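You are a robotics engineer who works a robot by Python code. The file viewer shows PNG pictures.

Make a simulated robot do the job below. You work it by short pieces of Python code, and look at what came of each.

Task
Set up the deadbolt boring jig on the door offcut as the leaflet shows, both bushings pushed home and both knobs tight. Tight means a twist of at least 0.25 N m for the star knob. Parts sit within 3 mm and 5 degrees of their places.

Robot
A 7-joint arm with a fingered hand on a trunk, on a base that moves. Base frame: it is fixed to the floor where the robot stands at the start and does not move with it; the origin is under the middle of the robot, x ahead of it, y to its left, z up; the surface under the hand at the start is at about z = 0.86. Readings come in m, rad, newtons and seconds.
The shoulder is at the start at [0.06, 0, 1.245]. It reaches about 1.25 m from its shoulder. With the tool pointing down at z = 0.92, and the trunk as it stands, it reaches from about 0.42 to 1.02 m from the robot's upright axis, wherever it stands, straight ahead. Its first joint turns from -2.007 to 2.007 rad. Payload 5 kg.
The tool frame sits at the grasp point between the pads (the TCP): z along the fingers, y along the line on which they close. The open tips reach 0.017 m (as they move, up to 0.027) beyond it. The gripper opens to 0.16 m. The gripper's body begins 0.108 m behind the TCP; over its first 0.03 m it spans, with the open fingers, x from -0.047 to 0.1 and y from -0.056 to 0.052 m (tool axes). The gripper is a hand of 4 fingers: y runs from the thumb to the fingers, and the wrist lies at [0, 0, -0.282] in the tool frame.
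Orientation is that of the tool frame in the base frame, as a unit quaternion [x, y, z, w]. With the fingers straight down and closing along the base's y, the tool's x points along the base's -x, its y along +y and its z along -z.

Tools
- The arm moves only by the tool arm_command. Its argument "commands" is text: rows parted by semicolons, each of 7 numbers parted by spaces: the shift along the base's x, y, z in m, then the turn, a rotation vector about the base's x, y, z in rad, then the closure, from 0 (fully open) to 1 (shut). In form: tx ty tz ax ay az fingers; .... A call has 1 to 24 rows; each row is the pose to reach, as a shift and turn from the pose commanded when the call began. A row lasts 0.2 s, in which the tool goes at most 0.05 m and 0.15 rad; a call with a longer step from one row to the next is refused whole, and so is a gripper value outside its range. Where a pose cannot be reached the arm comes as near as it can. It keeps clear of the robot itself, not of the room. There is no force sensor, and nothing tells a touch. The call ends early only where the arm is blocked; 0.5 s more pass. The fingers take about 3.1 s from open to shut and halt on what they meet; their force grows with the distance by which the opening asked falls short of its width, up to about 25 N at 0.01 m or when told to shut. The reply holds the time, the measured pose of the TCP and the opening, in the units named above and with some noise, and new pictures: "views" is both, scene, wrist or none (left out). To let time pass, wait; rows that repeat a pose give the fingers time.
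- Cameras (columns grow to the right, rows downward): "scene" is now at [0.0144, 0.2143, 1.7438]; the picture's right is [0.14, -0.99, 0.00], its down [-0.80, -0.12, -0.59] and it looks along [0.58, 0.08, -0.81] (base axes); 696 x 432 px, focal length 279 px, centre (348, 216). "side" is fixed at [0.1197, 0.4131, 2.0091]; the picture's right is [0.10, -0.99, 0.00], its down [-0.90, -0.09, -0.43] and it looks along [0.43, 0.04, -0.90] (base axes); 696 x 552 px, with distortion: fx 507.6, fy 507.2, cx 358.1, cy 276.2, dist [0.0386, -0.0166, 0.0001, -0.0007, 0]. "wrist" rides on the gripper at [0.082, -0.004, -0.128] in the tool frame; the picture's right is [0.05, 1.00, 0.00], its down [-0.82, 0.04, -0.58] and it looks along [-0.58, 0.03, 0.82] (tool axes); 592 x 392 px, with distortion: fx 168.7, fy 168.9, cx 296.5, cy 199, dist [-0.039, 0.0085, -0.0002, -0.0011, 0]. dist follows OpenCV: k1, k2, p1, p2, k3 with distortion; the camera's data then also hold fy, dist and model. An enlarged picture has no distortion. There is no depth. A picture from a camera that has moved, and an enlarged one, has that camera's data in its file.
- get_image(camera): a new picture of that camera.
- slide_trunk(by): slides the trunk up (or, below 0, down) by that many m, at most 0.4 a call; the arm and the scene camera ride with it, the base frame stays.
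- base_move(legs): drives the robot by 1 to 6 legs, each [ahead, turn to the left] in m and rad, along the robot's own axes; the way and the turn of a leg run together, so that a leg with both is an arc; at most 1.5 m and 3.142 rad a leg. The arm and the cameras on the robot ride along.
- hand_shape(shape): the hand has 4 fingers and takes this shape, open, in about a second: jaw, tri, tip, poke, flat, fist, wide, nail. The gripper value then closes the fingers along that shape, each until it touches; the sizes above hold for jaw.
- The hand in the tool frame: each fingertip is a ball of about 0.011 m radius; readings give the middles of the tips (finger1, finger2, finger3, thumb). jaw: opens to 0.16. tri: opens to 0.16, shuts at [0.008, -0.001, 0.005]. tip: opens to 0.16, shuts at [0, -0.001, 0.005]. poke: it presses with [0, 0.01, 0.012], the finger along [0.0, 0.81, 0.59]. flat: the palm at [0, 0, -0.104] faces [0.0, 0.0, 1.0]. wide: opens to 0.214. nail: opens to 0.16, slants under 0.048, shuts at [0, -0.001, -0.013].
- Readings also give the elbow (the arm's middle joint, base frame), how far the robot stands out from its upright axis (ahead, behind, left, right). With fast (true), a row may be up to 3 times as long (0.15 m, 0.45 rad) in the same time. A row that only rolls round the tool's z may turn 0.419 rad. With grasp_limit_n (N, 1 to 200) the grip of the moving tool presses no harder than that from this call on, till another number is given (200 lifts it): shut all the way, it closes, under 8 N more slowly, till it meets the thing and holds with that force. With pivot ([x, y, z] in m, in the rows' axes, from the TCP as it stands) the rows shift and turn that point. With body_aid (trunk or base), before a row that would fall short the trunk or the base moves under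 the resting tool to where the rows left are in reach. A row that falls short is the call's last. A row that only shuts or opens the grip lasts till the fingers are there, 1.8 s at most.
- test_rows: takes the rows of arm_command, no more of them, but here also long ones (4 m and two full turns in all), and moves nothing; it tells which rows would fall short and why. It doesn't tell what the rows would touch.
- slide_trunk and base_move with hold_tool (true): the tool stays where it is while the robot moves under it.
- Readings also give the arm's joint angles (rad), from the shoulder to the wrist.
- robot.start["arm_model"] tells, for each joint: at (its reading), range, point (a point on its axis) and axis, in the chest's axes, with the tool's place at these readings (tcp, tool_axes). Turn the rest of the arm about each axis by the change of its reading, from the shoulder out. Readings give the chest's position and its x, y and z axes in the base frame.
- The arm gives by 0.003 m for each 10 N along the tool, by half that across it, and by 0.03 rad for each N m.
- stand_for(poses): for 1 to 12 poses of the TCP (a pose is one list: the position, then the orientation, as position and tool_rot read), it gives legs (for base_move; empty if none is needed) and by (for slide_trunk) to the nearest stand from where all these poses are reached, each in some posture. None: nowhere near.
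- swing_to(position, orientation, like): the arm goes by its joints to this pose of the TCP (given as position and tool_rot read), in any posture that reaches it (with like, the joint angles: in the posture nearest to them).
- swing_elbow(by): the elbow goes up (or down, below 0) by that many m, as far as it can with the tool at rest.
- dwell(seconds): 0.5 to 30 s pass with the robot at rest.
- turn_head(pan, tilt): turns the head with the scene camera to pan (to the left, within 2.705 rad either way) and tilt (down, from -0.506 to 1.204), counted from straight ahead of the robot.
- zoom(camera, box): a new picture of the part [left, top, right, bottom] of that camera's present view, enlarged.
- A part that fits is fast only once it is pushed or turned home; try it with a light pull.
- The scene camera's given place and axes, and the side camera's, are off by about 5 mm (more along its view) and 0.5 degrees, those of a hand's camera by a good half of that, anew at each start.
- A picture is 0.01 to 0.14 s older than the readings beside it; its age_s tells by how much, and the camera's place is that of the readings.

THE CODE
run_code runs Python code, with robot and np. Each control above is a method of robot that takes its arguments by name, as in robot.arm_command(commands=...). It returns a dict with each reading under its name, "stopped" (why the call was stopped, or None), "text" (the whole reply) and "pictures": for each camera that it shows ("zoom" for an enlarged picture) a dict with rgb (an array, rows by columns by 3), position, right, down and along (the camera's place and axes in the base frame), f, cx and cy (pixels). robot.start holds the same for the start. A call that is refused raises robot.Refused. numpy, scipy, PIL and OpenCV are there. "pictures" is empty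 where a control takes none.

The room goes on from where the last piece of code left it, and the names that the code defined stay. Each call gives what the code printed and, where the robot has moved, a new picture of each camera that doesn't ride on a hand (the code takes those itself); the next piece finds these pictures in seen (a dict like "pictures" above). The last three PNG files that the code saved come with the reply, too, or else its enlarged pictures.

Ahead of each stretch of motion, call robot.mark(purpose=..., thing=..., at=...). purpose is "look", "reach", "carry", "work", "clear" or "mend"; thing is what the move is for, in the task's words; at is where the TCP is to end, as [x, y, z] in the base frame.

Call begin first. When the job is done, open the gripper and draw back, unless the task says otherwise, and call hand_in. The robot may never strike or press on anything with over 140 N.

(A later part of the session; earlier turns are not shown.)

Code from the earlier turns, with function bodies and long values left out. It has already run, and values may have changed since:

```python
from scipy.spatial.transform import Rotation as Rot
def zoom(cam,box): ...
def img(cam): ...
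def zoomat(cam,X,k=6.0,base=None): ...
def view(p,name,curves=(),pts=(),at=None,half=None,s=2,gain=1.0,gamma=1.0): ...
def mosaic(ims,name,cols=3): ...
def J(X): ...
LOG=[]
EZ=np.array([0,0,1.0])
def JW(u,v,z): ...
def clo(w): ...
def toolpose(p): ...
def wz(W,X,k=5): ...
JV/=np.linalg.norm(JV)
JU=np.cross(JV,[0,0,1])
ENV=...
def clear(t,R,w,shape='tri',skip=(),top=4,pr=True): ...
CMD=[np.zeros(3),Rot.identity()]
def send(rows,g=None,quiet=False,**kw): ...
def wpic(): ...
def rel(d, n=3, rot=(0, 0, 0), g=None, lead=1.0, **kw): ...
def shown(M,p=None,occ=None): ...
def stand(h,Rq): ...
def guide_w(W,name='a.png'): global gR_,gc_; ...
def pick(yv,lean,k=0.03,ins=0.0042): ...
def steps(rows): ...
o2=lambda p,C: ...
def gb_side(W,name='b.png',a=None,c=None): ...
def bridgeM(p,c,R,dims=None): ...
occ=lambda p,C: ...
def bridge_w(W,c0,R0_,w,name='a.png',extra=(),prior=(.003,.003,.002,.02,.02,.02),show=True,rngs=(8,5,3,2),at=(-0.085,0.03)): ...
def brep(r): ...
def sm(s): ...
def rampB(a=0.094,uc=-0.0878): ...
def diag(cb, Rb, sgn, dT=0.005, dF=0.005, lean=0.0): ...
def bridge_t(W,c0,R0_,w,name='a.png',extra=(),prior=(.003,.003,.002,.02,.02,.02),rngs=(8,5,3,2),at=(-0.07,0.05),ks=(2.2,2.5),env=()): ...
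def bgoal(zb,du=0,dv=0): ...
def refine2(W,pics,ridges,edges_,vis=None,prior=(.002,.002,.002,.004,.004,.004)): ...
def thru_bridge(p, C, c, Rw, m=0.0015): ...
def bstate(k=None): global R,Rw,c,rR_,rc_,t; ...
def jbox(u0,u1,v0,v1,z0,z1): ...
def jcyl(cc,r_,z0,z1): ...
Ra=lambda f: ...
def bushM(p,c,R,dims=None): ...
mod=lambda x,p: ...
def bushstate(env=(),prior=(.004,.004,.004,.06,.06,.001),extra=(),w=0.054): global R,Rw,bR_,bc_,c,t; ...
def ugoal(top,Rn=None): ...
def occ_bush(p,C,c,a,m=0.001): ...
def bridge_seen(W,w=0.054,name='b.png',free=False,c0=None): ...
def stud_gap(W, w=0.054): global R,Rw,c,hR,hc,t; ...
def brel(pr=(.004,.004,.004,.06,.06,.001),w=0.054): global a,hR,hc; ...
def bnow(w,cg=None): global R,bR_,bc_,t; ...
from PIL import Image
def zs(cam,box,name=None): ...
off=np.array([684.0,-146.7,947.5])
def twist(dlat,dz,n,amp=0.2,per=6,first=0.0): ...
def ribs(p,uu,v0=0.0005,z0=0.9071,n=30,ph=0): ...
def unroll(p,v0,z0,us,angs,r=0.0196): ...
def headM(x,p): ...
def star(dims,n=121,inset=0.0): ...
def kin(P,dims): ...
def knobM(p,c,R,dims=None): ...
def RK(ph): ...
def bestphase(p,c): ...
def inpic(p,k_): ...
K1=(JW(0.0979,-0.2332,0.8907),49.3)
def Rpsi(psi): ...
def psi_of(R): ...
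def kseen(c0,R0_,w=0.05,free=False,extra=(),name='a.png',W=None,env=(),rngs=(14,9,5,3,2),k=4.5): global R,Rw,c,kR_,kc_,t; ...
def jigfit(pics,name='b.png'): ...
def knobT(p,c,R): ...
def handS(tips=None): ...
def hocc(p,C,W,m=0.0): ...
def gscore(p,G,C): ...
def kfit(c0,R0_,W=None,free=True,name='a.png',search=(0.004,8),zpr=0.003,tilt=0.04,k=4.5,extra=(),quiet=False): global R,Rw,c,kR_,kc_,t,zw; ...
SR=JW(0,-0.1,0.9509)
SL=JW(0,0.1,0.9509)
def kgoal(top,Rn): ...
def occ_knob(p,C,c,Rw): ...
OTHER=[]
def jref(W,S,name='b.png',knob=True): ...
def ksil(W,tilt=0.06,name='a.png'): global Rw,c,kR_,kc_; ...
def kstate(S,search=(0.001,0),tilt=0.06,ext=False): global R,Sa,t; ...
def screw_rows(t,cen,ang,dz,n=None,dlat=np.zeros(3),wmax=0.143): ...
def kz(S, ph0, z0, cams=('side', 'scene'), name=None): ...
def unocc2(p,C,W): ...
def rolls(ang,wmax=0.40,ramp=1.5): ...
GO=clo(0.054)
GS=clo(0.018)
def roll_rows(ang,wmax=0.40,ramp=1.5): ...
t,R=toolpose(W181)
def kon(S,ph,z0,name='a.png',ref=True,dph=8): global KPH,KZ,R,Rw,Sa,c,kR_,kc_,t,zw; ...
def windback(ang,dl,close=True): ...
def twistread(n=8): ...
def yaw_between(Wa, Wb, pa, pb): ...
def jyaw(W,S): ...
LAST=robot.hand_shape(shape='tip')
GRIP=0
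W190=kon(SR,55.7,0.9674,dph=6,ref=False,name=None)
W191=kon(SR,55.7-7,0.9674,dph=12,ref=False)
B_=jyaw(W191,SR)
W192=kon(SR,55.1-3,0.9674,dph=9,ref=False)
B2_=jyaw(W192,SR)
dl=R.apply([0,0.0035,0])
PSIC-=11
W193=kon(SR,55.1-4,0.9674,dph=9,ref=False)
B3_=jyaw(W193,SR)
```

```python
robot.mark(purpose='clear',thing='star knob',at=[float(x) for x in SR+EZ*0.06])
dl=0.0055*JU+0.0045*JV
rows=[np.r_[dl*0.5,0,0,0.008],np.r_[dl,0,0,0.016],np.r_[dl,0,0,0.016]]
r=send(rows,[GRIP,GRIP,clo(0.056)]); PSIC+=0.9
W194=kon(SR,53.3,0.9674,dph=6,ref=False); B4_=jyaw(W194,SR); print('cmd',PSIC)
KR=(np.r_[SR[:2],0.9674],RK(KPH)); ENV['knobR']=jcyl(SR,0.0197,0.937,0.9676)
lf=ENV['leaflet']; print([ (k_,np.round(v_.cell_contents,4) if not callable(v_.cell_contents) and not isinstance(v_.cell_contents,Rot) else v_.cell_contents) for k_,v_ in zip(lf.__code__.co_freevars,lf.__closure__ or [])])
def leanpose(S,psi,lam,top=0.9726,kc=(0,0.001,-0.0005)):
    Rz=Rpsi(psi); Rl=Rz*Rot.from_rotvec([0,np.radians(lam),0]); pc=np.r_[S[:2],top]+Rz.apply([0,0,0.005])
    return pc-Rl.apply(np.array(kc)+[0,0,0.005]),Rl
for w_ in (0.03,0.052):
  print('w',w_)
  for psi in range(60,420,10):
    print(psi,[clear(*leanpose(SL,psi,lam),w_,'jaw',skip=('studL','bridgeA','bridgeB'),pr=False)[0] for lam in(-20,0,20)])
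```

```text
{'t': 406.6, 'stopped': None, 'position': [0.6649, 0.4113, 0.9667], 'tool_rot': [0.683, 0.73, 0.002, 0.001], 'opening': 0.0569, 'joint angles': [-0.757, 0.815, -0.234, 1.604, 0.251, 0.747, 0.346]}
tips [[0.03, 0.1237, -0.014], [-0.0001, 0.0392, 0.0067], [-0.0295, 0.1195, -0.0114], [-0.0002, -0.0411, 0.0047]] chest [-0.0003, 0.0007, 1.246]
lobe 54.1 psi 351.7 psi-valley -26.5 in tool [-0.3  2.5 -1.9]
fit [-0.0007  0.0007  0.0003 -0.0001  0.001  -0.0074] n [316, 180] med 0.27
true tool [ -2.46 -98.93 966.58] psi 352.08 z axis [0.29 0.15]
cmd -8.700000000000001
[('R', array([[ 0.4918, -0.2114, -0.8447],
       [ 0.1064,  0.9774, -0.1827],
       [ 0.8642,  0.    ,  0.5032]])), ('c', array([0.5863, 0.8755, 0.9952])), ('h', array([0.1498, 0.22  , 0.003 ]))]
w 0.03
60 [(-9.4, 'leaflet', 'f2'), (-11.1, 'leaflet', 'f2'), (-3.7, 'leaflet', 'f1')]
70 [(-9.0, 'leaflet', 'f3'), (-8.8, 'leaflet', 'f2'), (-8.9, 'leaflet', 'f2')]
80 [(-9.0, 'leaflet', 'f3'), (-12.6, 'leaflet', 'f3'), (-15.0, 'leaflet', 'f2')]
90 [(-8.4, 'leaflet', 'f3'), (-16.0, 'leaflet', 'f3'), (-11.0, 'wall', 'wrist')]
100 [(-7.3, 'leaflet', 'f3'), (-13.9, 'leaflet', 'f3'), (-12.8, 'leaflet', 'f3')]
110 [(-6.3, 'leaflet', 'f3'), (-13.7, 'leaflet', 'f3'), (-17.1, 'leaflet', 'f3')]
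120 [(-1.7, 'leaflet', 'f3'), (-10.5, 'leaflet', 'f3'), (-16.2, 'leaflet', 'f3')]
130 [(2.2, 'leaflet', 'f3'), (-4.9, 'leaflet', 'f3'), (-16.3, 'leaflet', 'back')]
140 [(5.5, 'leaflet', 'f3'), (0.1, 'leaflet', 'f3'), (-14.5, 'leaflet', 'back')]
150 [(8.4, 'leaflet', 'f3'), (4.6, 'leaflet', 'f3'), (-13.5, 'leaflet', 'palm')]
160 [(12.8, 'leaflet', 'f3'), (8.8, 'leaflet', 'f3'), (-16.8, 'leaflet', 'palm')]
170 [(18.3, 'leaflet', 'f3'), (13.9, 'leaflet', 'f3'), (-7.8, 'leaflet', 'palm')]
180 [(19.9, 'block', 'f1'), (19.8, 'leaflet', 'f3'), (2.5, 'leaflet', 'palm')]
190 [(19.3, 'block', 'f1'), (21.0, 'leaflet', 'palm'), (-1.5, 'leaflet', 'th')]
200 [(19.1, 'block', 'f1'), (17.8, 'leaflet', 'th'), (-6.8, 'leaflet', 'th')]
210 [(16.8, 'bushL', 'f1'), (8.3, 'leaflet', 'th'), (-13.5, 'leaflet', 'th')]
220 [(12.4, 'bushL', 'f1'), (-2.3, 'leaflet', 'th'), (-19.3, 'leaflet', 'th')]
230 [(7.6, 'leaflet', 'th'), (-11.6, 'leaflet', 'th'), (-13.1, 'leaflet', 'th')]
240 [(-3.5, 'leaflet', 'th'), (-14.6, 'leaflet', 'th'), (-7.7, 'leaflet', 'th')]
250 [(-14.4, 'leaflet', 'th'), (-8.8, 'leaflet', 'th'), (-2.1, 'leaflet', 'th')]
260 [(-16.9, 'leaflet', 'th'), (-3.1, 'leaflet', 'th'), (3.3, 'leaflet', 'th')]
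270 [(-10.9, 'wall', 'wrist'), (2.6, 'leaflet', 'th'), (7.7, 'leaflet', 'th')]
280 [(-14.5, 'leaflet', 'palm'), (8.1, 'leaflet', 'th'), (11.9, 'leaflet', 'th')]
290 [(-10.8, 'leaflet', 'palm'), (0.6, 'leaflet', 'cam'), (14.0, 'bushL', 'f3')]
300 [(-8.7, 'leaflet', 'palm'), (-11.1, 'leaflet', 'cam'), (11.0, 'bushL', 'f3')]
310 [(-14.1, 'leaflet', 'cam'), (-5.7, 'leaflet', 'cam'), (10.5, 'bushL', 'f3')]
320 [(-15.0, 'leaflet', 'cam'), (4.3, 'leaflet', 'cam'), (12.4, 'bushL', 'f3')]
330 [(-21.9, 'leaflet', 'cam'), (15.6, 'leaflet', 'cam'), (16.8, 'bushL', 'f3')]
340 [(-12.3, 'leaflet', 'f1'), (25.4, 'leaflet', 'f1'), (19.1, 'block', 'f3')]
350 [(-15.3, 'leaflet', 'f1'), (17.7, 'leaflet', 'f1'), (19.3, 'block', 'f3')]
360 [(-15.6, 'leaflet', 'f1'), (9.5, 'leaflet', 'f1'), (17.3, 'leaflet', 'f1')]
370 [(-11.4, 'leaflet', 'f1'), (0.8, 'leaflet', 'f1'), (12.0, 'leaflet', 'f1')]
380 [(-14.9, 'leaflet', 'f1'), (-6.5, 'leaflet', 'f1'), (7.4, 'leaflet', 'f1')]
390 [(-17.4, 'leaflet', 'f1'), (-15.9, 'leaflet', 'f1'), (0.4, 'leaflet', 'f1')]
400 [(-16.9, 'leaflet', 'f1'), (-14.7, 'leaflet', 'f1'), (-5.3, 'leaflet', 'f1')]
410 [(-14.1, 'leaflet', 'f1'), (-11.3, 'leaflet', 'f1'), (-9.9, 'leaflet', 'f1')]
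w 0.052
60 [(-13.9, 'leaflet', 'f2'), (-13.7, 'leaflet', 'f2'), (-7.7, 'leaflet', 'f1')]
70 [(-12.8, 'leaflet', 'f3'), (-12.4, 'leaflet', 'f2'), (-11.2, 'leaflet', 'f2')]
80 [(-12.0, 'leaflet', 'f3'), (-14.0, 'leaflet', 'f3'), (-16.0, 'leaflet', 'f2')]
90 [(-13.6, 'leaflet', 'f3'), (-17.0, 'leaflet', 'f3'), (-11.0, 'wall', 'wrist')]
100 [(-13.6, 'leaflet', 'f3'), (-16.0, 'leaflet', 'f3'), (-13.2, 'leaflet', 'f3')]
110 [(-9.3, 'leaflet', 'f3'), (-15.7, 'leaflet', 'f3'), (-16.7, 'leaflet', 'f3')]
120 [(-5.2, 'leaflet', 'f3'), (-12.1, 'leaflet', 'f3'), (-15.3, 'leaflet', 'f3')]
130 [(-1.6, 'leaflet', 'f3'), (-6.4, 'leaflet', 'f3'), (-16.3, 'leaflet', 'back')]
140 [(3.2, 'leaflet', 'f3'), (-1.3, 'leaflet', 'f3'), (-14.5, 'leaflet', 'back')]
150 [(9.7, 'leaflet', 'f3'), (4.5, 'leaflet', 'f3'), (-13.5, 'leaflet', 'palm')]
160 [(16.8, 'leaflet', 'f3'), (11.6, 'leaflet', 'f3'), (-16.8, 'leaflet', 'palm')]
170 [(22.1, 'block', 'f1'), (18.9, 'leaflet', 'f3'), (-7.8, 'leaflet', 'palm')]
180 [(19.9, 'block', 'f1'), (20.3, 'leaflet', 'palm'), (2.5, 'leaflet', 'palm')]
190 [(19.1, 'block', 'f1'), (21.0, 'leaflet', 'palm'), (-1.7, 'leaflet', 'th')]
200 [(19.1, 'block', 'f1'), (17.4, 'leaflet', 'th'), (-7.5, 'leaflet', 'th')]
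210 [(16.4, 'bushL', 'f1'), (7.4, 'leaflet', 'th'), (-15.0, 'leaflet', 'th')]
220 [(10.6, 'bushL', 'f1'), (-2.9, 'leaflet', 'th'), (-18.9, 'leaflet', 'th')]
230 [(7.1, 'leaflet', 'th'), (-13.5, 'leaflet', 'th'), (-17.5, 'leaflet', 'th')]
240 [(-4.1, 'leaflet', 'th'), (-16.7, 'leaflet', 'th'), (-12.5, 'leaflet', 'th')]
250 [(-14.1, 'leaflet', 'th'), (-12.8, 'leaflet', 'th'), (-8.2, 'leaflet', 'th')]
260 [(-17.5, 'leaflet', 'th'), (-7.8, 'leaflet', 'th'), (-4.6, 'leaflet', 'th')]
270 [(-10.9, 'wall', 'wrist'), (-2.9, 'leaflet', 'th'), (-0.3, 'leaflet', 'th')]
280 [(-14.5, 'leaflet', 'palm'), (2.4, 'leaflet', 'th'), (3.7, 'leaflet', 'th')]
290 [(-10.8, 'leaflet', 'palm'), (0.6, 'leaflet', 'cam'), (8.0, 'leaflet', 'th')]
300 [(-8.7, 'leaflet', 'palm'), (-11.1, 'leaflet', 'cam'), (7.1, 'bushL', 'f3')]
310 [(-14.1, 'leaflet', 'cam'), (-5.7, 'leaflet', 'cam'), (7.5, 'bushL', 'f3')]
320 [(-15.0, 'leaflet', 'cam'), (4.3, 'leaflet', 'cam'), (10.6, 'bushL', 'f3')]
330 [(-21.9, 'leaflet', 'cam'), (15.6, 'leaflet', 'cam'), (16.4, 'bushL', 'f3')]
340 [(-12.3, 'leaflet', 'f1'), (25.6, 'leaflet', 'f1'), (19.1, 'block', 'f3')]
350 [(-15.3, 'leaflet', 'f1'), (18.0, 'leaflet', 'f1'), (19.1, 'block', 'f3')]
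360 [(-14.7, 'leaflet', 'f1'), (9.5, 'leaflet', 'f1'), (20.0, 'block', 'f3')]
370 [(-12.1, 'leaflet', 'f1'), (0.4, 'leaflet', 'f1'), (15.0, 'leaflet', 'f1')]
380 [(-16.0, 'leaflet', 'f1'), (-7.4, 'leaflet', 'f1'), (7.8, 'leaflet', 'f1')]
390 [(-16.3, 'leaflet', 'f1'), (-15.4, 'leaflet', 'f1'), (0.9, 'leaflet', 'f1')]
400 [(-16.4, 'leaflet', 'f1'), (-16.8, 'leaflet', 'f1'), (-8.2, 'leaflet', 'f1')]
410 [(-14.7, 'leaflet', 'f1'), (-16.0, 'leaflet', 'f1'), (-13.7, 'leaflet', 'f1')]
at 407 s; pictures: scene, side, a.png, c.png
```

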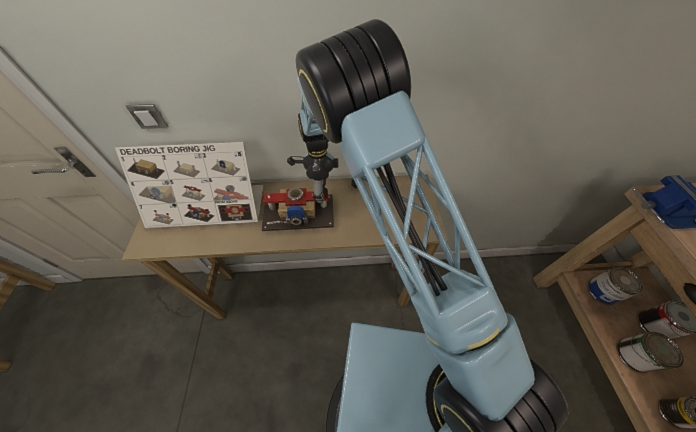

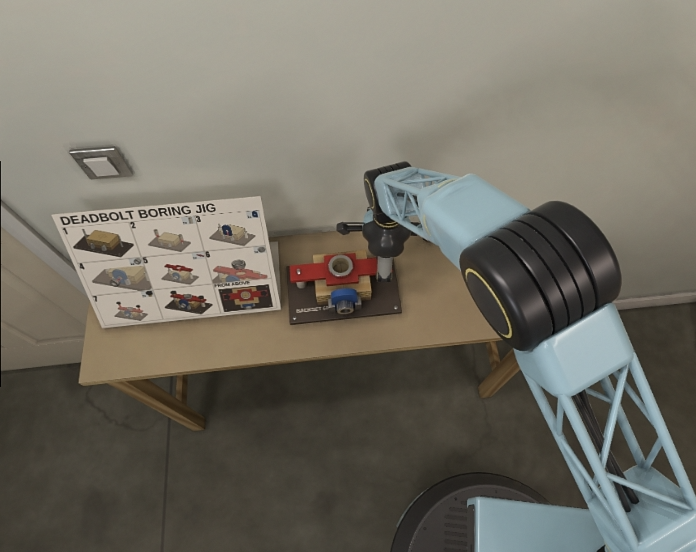

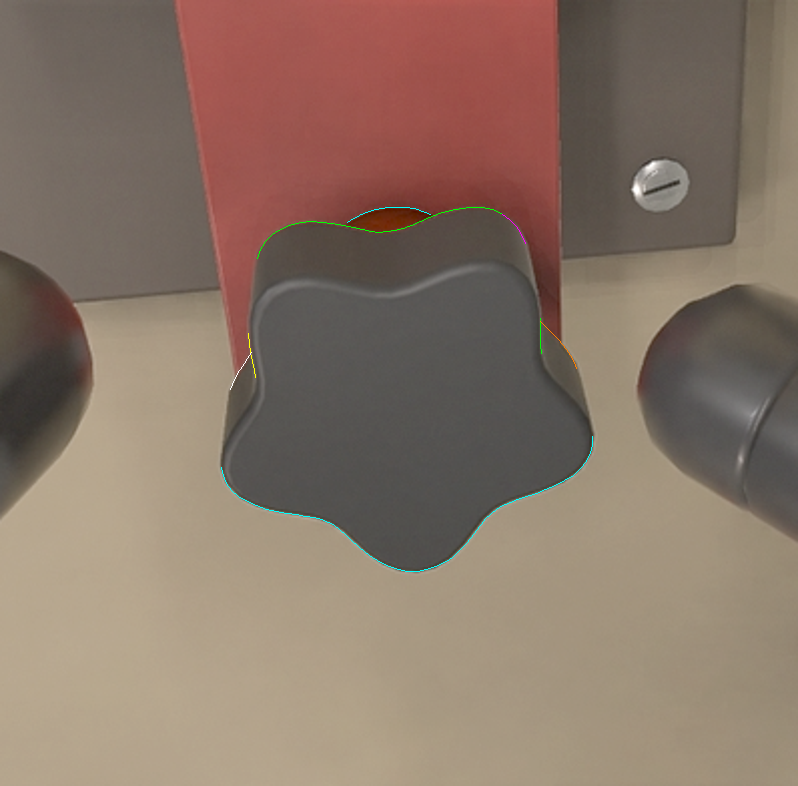

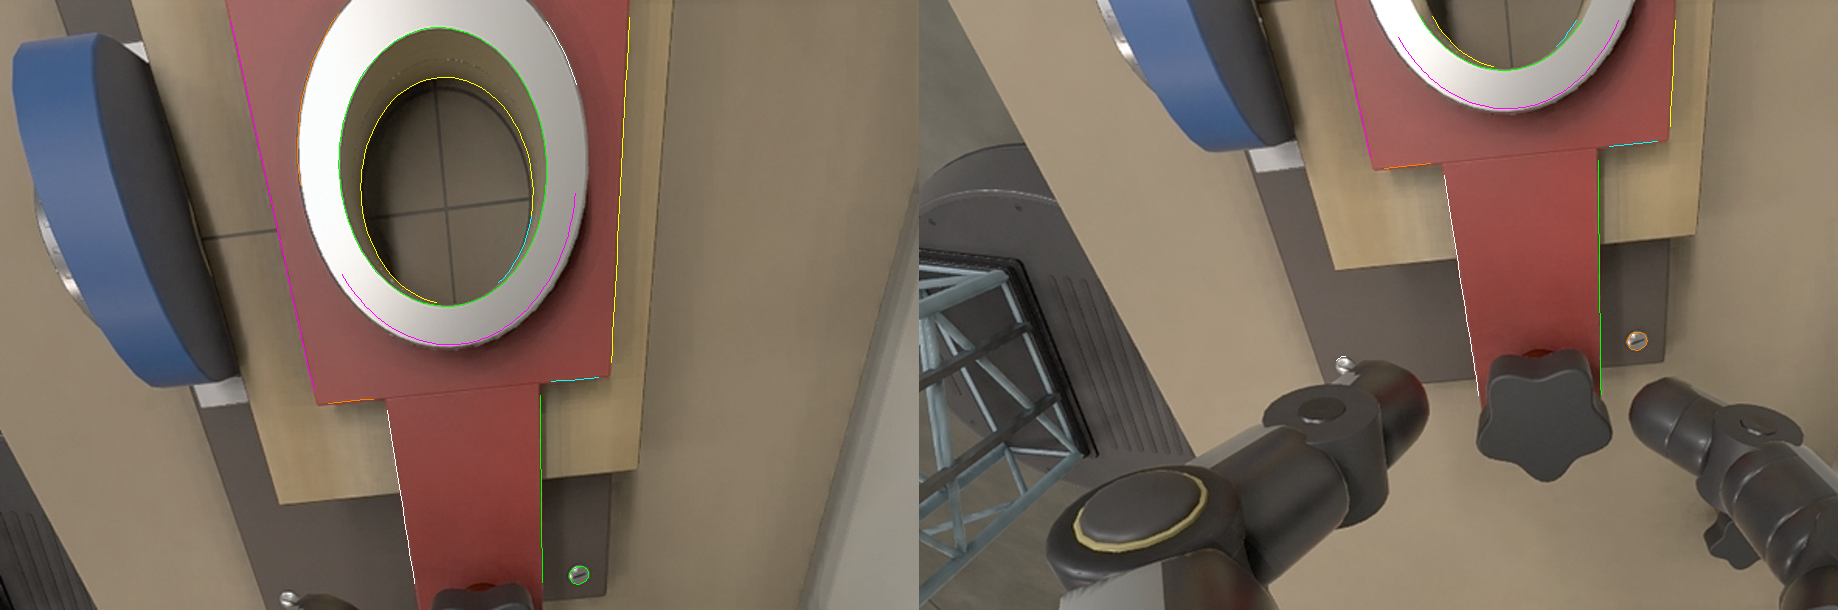

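```python
for psi in (49.3,85.3,121.3,157.3):
    for lam in (-8,-12,-16,-20,-25):
        tt,RR=leanpose(K1[0],psi,lam,top=0.8907)
        print(psi,lam,[clear(tt,RR,w_,'tip',skip=('knob1',),pr=False)[:2] for w_ in (0.05,)])
print()
for psi in range(100,250,10):
    print(psi,[clear(*leanpose(SL,psi,lam,top=0.9675),0.033,'tip',skip=('studL','bridgeA','bridgeB'),pr=False)[0] for lam in(0,-8,-15,-22)])
```

```text
49.3 -8 [[(-55.1, 'wall', 'f3'), (-10.0, 'wall', 'f1')]]
49.3 -12 [[(-53.8, 'wall', 'f3'), (-9.2, 'wall', 'f1')]]
49.3 -16 [[(-52.4, 'wall', 'f3'), (-8.6, 'wall', 'f1')]]
49.3 -20 [[(-50.9, 'wall', 'f3'), (-8.1, 'wall', 'f1')]]
49.3 -25 [[(-48.9, 'wall', 'f3'), (-7.7, 'wall', 'f1')]]
85.3 -8 [[(6.8, 'wall', 'back'), (8.5, 'wall', 'f3')]]
85.3 -12 [[(6.8, 'table', 'f1'), (8.7, 'wall', 'f3')]]
85.3 -16 [[(4.8, 'table', 'f1'), (9.1, 'wall', 'f3')]]
85.3 -20 [[(2.8, 'table', 'f1'), (9.7, 'wall', 'f3')]]
85.3 -25 [[(0.5, 'table', 'f1'), (10.6, 'wall', 'f3')]]
121.3 -8 [[(8.3, 'wall', 'palm'), (8.8, 'table', 'f1')]]
121.3 -12 [[(6.8, 'table', 'f1'), (13.0, 'table', 'f2')]]
121.3 -16 [[(4.8, 'table', 'f1'), (13.1, 'table', 'f2')]]
121.3 -20 [[(2.8, 'table', 'f1'), (13.1, 'table', 'f2')]]
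121.3 -25 [[(0.5, 'table', 'f1'), (11.8, 'plate', 'f1')]]
157.3 -8 [[(-18.3, 'wall', 'th'), (-1.8, 'wall', 'palm')]]
157.3 -12 [[(-16.6, 'wall', 'th'), (1.7, 'wall', 'palm')]]
157.3 -16 [[(-15.0, 'wall', 'th'), (4.8, 'table', 'f1')]]
157.3 -20 [[(-13.4, 'wall', 'th'), (2.8, 'table', 'f1')]]
157.3 -25 [[(-11.5, 'wall', 'th'), (0.5, 'table', 'f1')]]

100 [(-15.4, 'leaflet', 'f3'), (-15.3, 'leaflet', 'f3'), (-14.3, 'leaflet', 'f3'), (-14.0, 'leaflet', 'f3')]
110 [(-13.8, 'leaflet', 'f3'), (-11.6, 'leaflet', 'f3'), (-9.3, 'leaflet', 'f3'), (-6.7, 'leaflet', 'f3')]
120 [(0.4, 'leaflet', 'f3'), (2.5, 'leaflet', 'f3'), (4.8, 'leaflet', 'f3'), (7.3, 'leaflet', 'f3')]
130 [(14.0, 'leaflet', 'f3'), (16.2, 'leaflet', 'f3'), (18.4, 'leaflet', 'f3'), (20.8, 'leaflet', 'f3')]
140 [(19.4, 'leaflet', 'back'), (27.5, 'leaflet', 'f2'), (27.7, 'spL', 'f2'), (27.7, 'spL', 'f2')]
150 [(22.8, 'leaflet', 'back'), (27.6, 'spL', 'f2'), (27.7, 'spL', 'f2'), (27.7, 'spL', 'f2')]
160 [(26.4, 'leaflet', 'palm'), (27.7, 'spL', 'f2'), (27.7, 'spL', 'f2'), (27.7, 'spL', 'f2')]
170 [(21.1, 'leaflet', 'palm'), (27.7, 'spL', 'f2'), (27.7, 'spL', 'f2'), (27.8, 'spL', 'f2')]
180 [(18.4, 'leaflet', 'palm'), (27.7, 'spL', 'f2'), (27.7, 'spL', 'f2'), (27.2, 'guide', 'f1')]
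190 [(14.9, 'guide', 'f1'), (14.4, 'guide', 'f1'), (13.4, 'guide', 'f1'), (11.4, 'guide', 'f1')]
200 [(0.8, 'guide', 'f1'), (0.2, 'guide', 'f1'), (-0.8, 'guide', 'f1'), (-2.3, 'guide', 'f1')]
210 [(-6.9, 'guide', 'f1'), (-11.1, 'guide', 'f1'), (-10.7, 'guide', 'f1'), (-12.0, 'guide', 'f1')]
220 [(-1.1, 'leaflet', 'th'), (-0.3, 'guide', 'f1'), (-1.1, 'guide', 'f1'), (-1.7, 'guide', 'f1')]
230 [(-11.4, 'leaflet', 'th'), (-3.5, 'leaflet', 'th'), (-2.7, 'bushL', 'f1'), (-3.3, 'bushL', 'f1')]
240 [(-17.3, 'leaflet', 'th'), (-13.8, 'leaflet', 'th'), (-10.9, 'bushL', 'f1'), (-14.3, 'bushL', 'f1')]
at 407 s; pictures: none, as the robot has not moved
```

```python
print('off',off,'PSIC',PSIC,'OTHER',OTHER, 'GO',GO,'GS',GS)
ps=img('side'); pc=img('scene')
mosaic([view(ps,None,s=1.3),view(pc,None,s=1.3)],'a.png',2)
z1=zoomat('side',K1[0],5); z2=zoomat('scene',K1[0],5)
mosaic([view(z1,None,shown(knobM(z1,K1[0],RK(K1[1]))),s=1.2),view(z2,None,shown(knobM(z2,K1[0],RK(K1[1]))),s=1.2)],'b.png',2)
```

```text
off [ 684.  -146.7  947.5] PSIC -8.700000000000001 OTHER [] GO 0.6625000000000001 GS 0.8875
at 407 s; pictures: a.png, b.png
```

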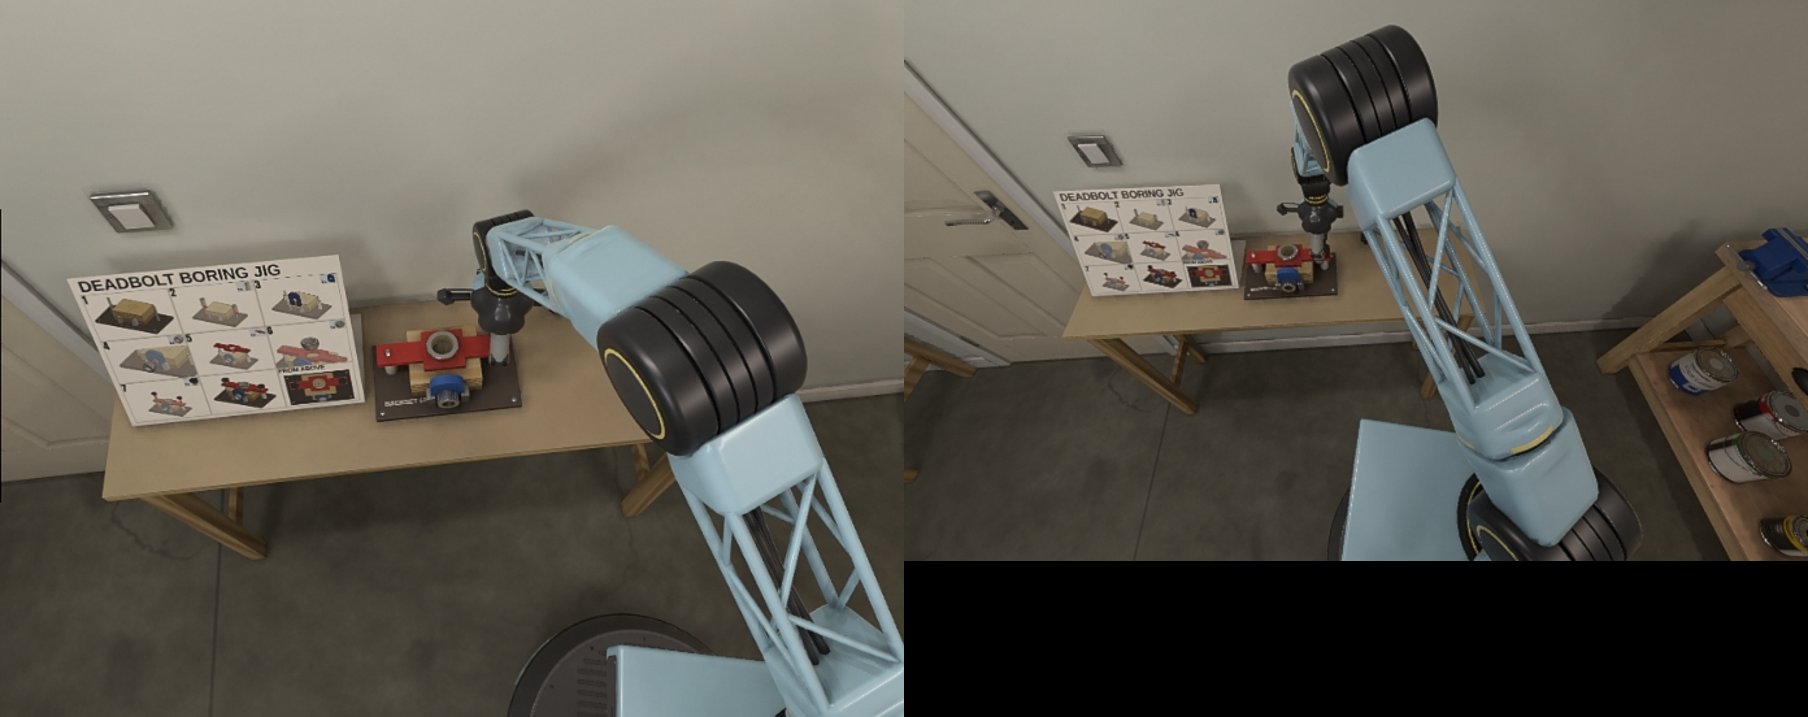

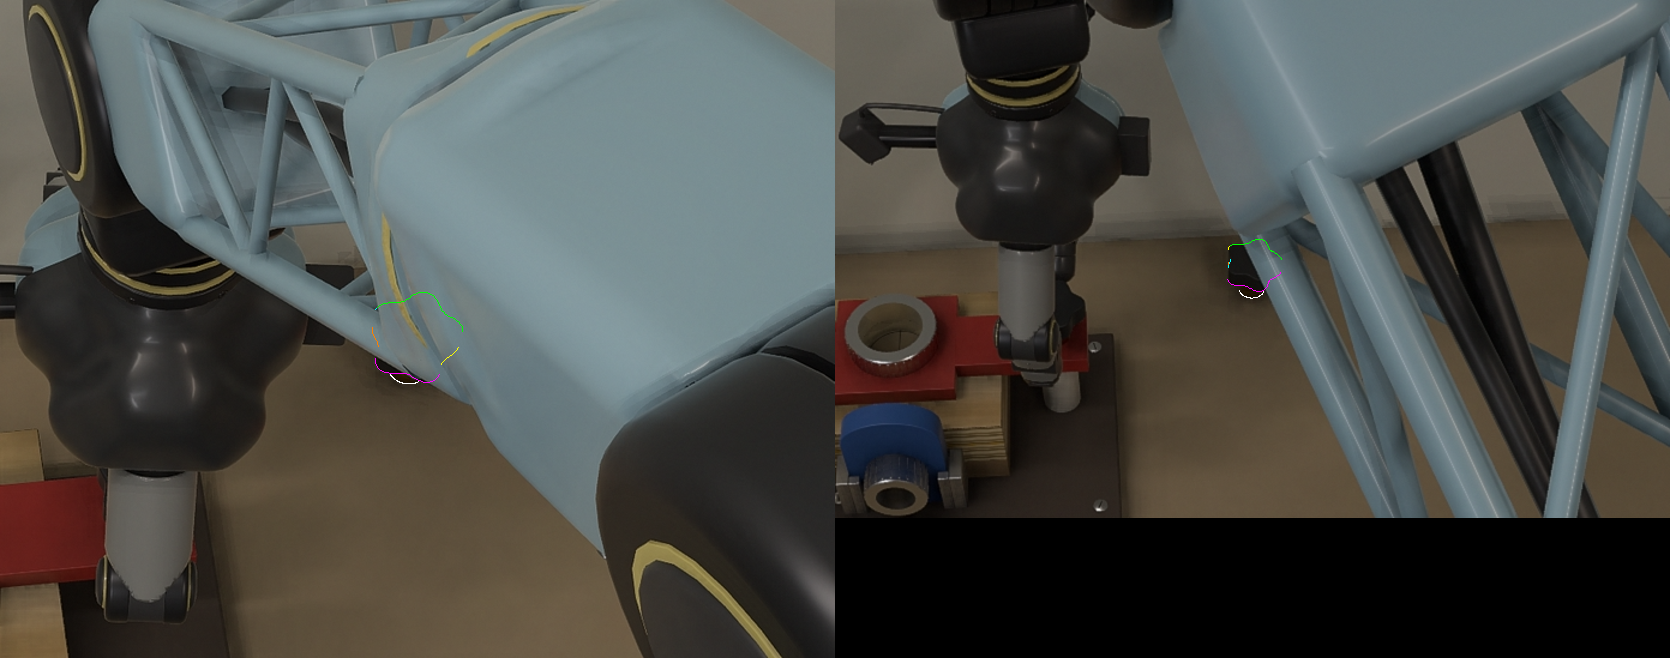

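```python
L_=[r for r in LOG if r.get('shape')=='tip'][-60:]
for r in L_[::3]: print(r['t'],r['opening'],r['fingertips'])
W=wpic(); t,R=toolpose(W)
view(W,'a.png',s=2.5,gamma=0.7)
z=wz(W,t+R.apply([0,0,-0.02]),2.2); view(z,'b.png',s=1400/z['rgb'].shape[1],gamma=0.6)
```

```text
224.8 0.0864 [[0.0301, 0.1126, -0.0047], [-0.0011, 0.0509, 0.0067], [-0.0302, 0.1116, -0.0044], [-0.0003, -0.0598, 0.0039]]
231.1 0.0974 [[0.0297, 0.0951, 0.0038], [-0.0006, 0.0501, 0.0069], [-0.03, 0.0981, 0.004], [-0.0003, -0.0598, 0.0039]]
238.0 0.0846 [[0.0301, 0.1255, -0.0158], [0.0007, 0.0529, 0.0061], [-0.03, 0.1242, -0.0143], [0.0003, -0.0545, 0.0039]]
245.6 0.0486 [[0.0304, 0.0993, 0.0028], [0.0003, 0.0347, 0.0059], [-0.0301, 0.0946, 0.0054], [0.0006, -0.0369, 0.0045]]
250.9 0.0272 [[0.0298, 0.1254, -0.0148], [0.0002, 0.024, 0.006], [-0.0301, 0.1193, -0.01], [0.0004, -0.0271, 0.0039]]
256.1 0.0513 [[0.0299, 0.1079, -0.0019], [0.0002, 0.0343, 0.0053], [-0.0309, 0.1071, -0.0018], [0.0001, -0.0379, 0.0038]]
259.8 0.0513 [[0.0305, 0.1027, 0.0021], [0.0002, 0.0343, 0.0053], [-0.0304, 0.096, 0.0046], [0.0001, -0.0379, 0.0038]]
263.6 0.0513 [[0.0305, 0.1027, 0.0021], [0.0002, 0.0343, 0.0053], [-0.0304, 0.096, 0.0046], [0.0001, -0.0379, 0.0038]]
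268.6 0.0509 [[0.0305, 0.1027, 0.0021], [0.0002, 0.0343, 0.0053], [-0.0304, 0.096, 0.0046], [0.0001, -0.0379, 0.0038]]
273.4 0.0505 [[0.0295, 0.1052, -0.0006], [0.0003, 0.0337, 0.005], [-0.0302, 0.0956, 0.0048], [0.0004, -0.0376, 0.0043]]
276.8 0.0602 [[0.0295, 0.1052, -0.0006], [0.0004, 0.0395, 0.0061], [-0.0302, 0.0956, 0.0048], [0.0004, -0.0418, 0.0043]]
281.1 0.0268 [[0.0306, 0.1229, -0.0137], [0.0, 0.0226, 0.0053], [-0.03, 0.1193, -0.0105], [0.0004, -0.0269, 0.0051]]
286.2 0.0695 [[0.0299, 0.1242, -0.0149], [-0.0002, 0.0462, 0.0064], [-0.0303, 0.1227, -0.013], [-0.0008, -0.0454, 0.0036]]
291.9 0.0666 [[0.0296, 0.1241, -0.0147], [0.0004, 0.0437, 0.006], [-0.0301, 0.1244, -0.0149], [0.0008, -0.0458, 0.0037]]
296.3 0.051 [[0.0304, 0.0951, 0.0048], [-0.001, 0.0348, 0.0048], [-0.0303, 0.0953, 0.0033], [-0.0002, -0.0365, 0.003]]
304.1 0.0507 [[0.0304, 0.0951, 0.0048], [-0.001, 0.0348, 0.0048], [-0.0303, 0.0953, 0.0033], [-0.0002, -0.0365, 0.003]]
307.4 0.0509 [[0.0304, 0.0951, 0.0048], [-0.001, 0.0348, 0.0048], [-0.0303, 0.0953, 0.0033], [-0.0002, -0.0365, 0.003]]
311.4 0.0509 [[0.0304, 0.0951, 0.0048], [-0.001, 0.0348, 0.0048], [-0.0303, 0.0953, 0.0033], [-0.0002, -0.0365, 0.003]]
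317.4 0.0691 [[0.03, 0.124, -0.0139], [0.0005, 0.0455, 0.0076], [-0.03, 0.1255, -0.0147], [0.0002, -0.0471, 0.004]]
403.5 0.0298 [[0.0303, 0.0973, 0.0039], [0.0006, 0.029, 0.0072], [-0.0293, 0.0953, 0.0045], [-0.0006, -0.023, 0.0016]]
at 407 s; pictures: a.png, b.png
```

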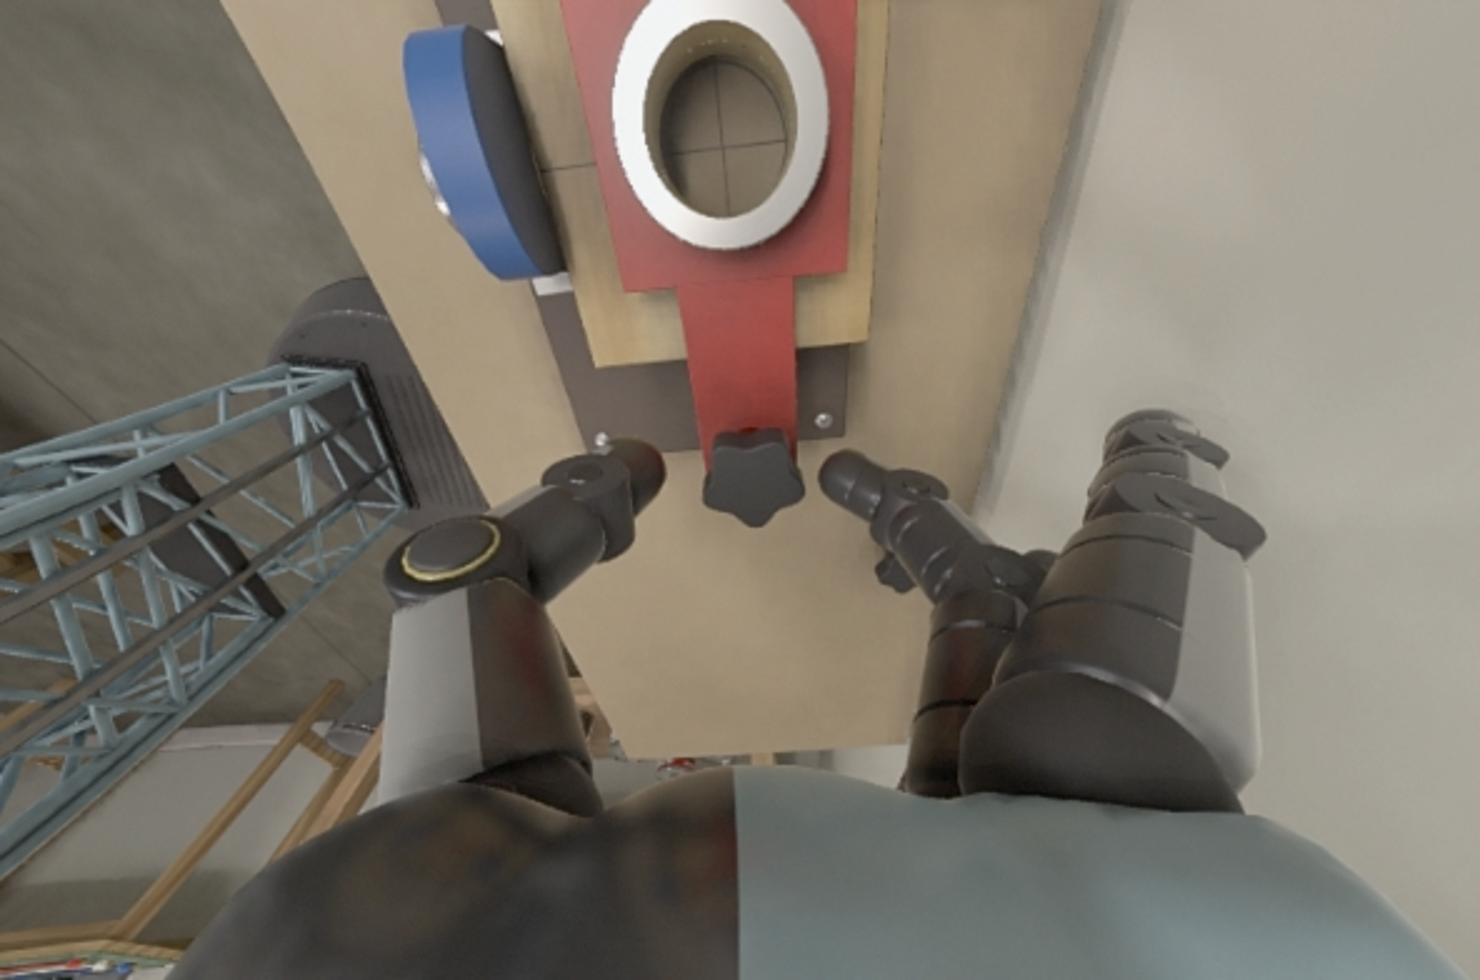

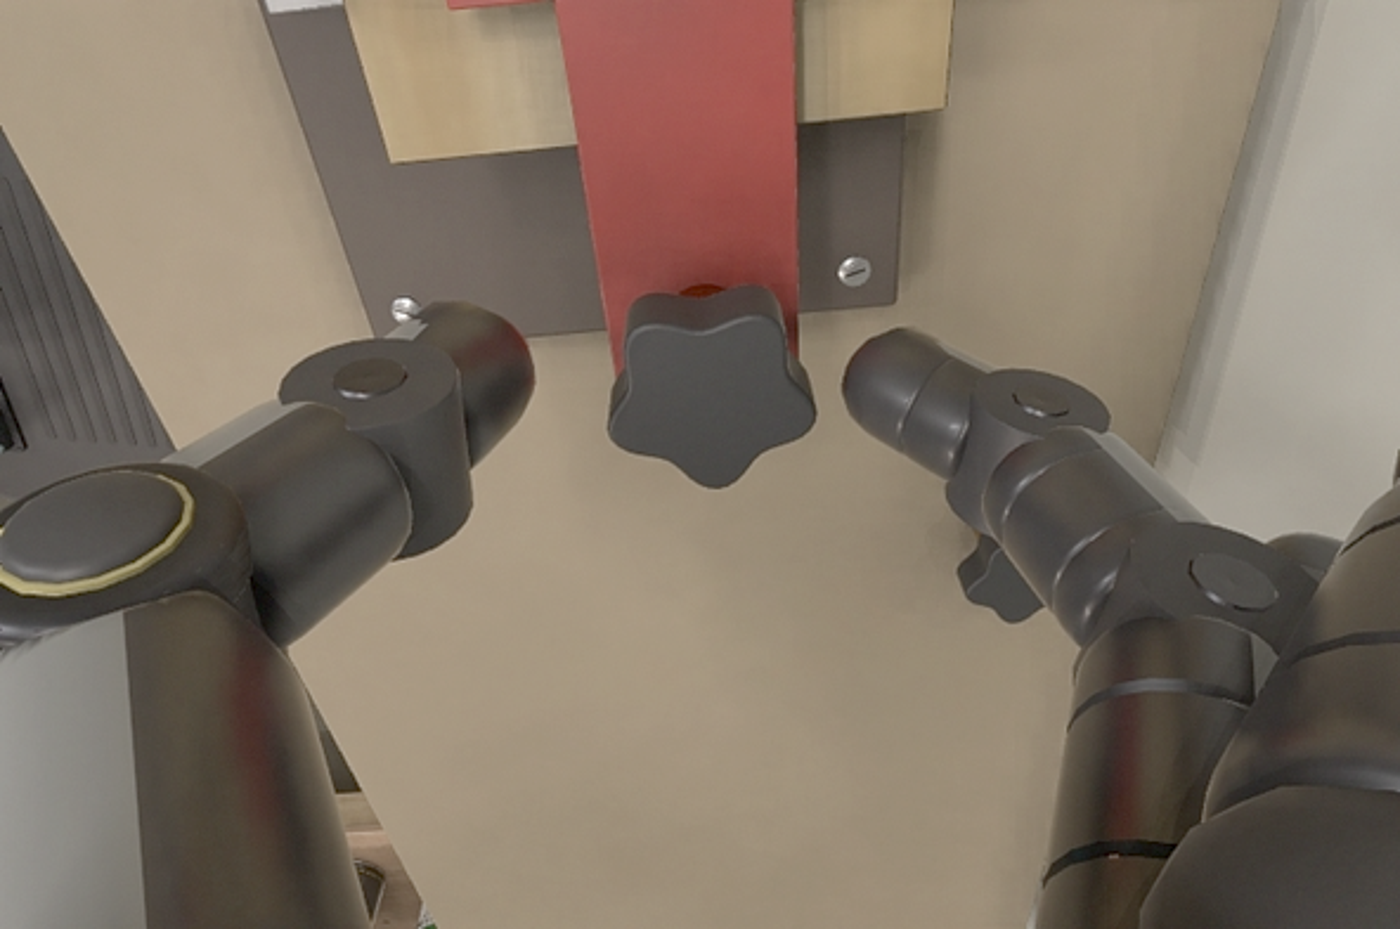

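```python
bx={'p3':(186,208,268,252),'p4':(66,252,150,296),'p5':(138,250,216,292),'p6':(200,246,280,290),'p7':(86,286,164,328),'p8':(150,284,226,324),'p9':(208,278,284,320)}
ims=[]
for k in ('p3','p4','p5','p6','p7','p8','p9'):
    b=bx[k]; cx=(b[0]+b[2])/2; cy=(b[1]+b[3])/2
    z=zoom('side',[cx-45,cy-30,cx+45,cy+30]); im=Image.fromarray(z['rgb']); ims.append(im.resize((750,int(750*im.height/im.width)),Image.LANCZOS))
mosaic(ims[:4],'a.png',2); mosaic(ims[4:],'b.png',2)
z=zoomat('side',JW(0,0,0.94),4.5); view(z,'c.png',s=1200/z['rgb'].shape[1],gamma=0.8)
```

```text
at 407 s; pictures: a.png, b.png, c.png
```

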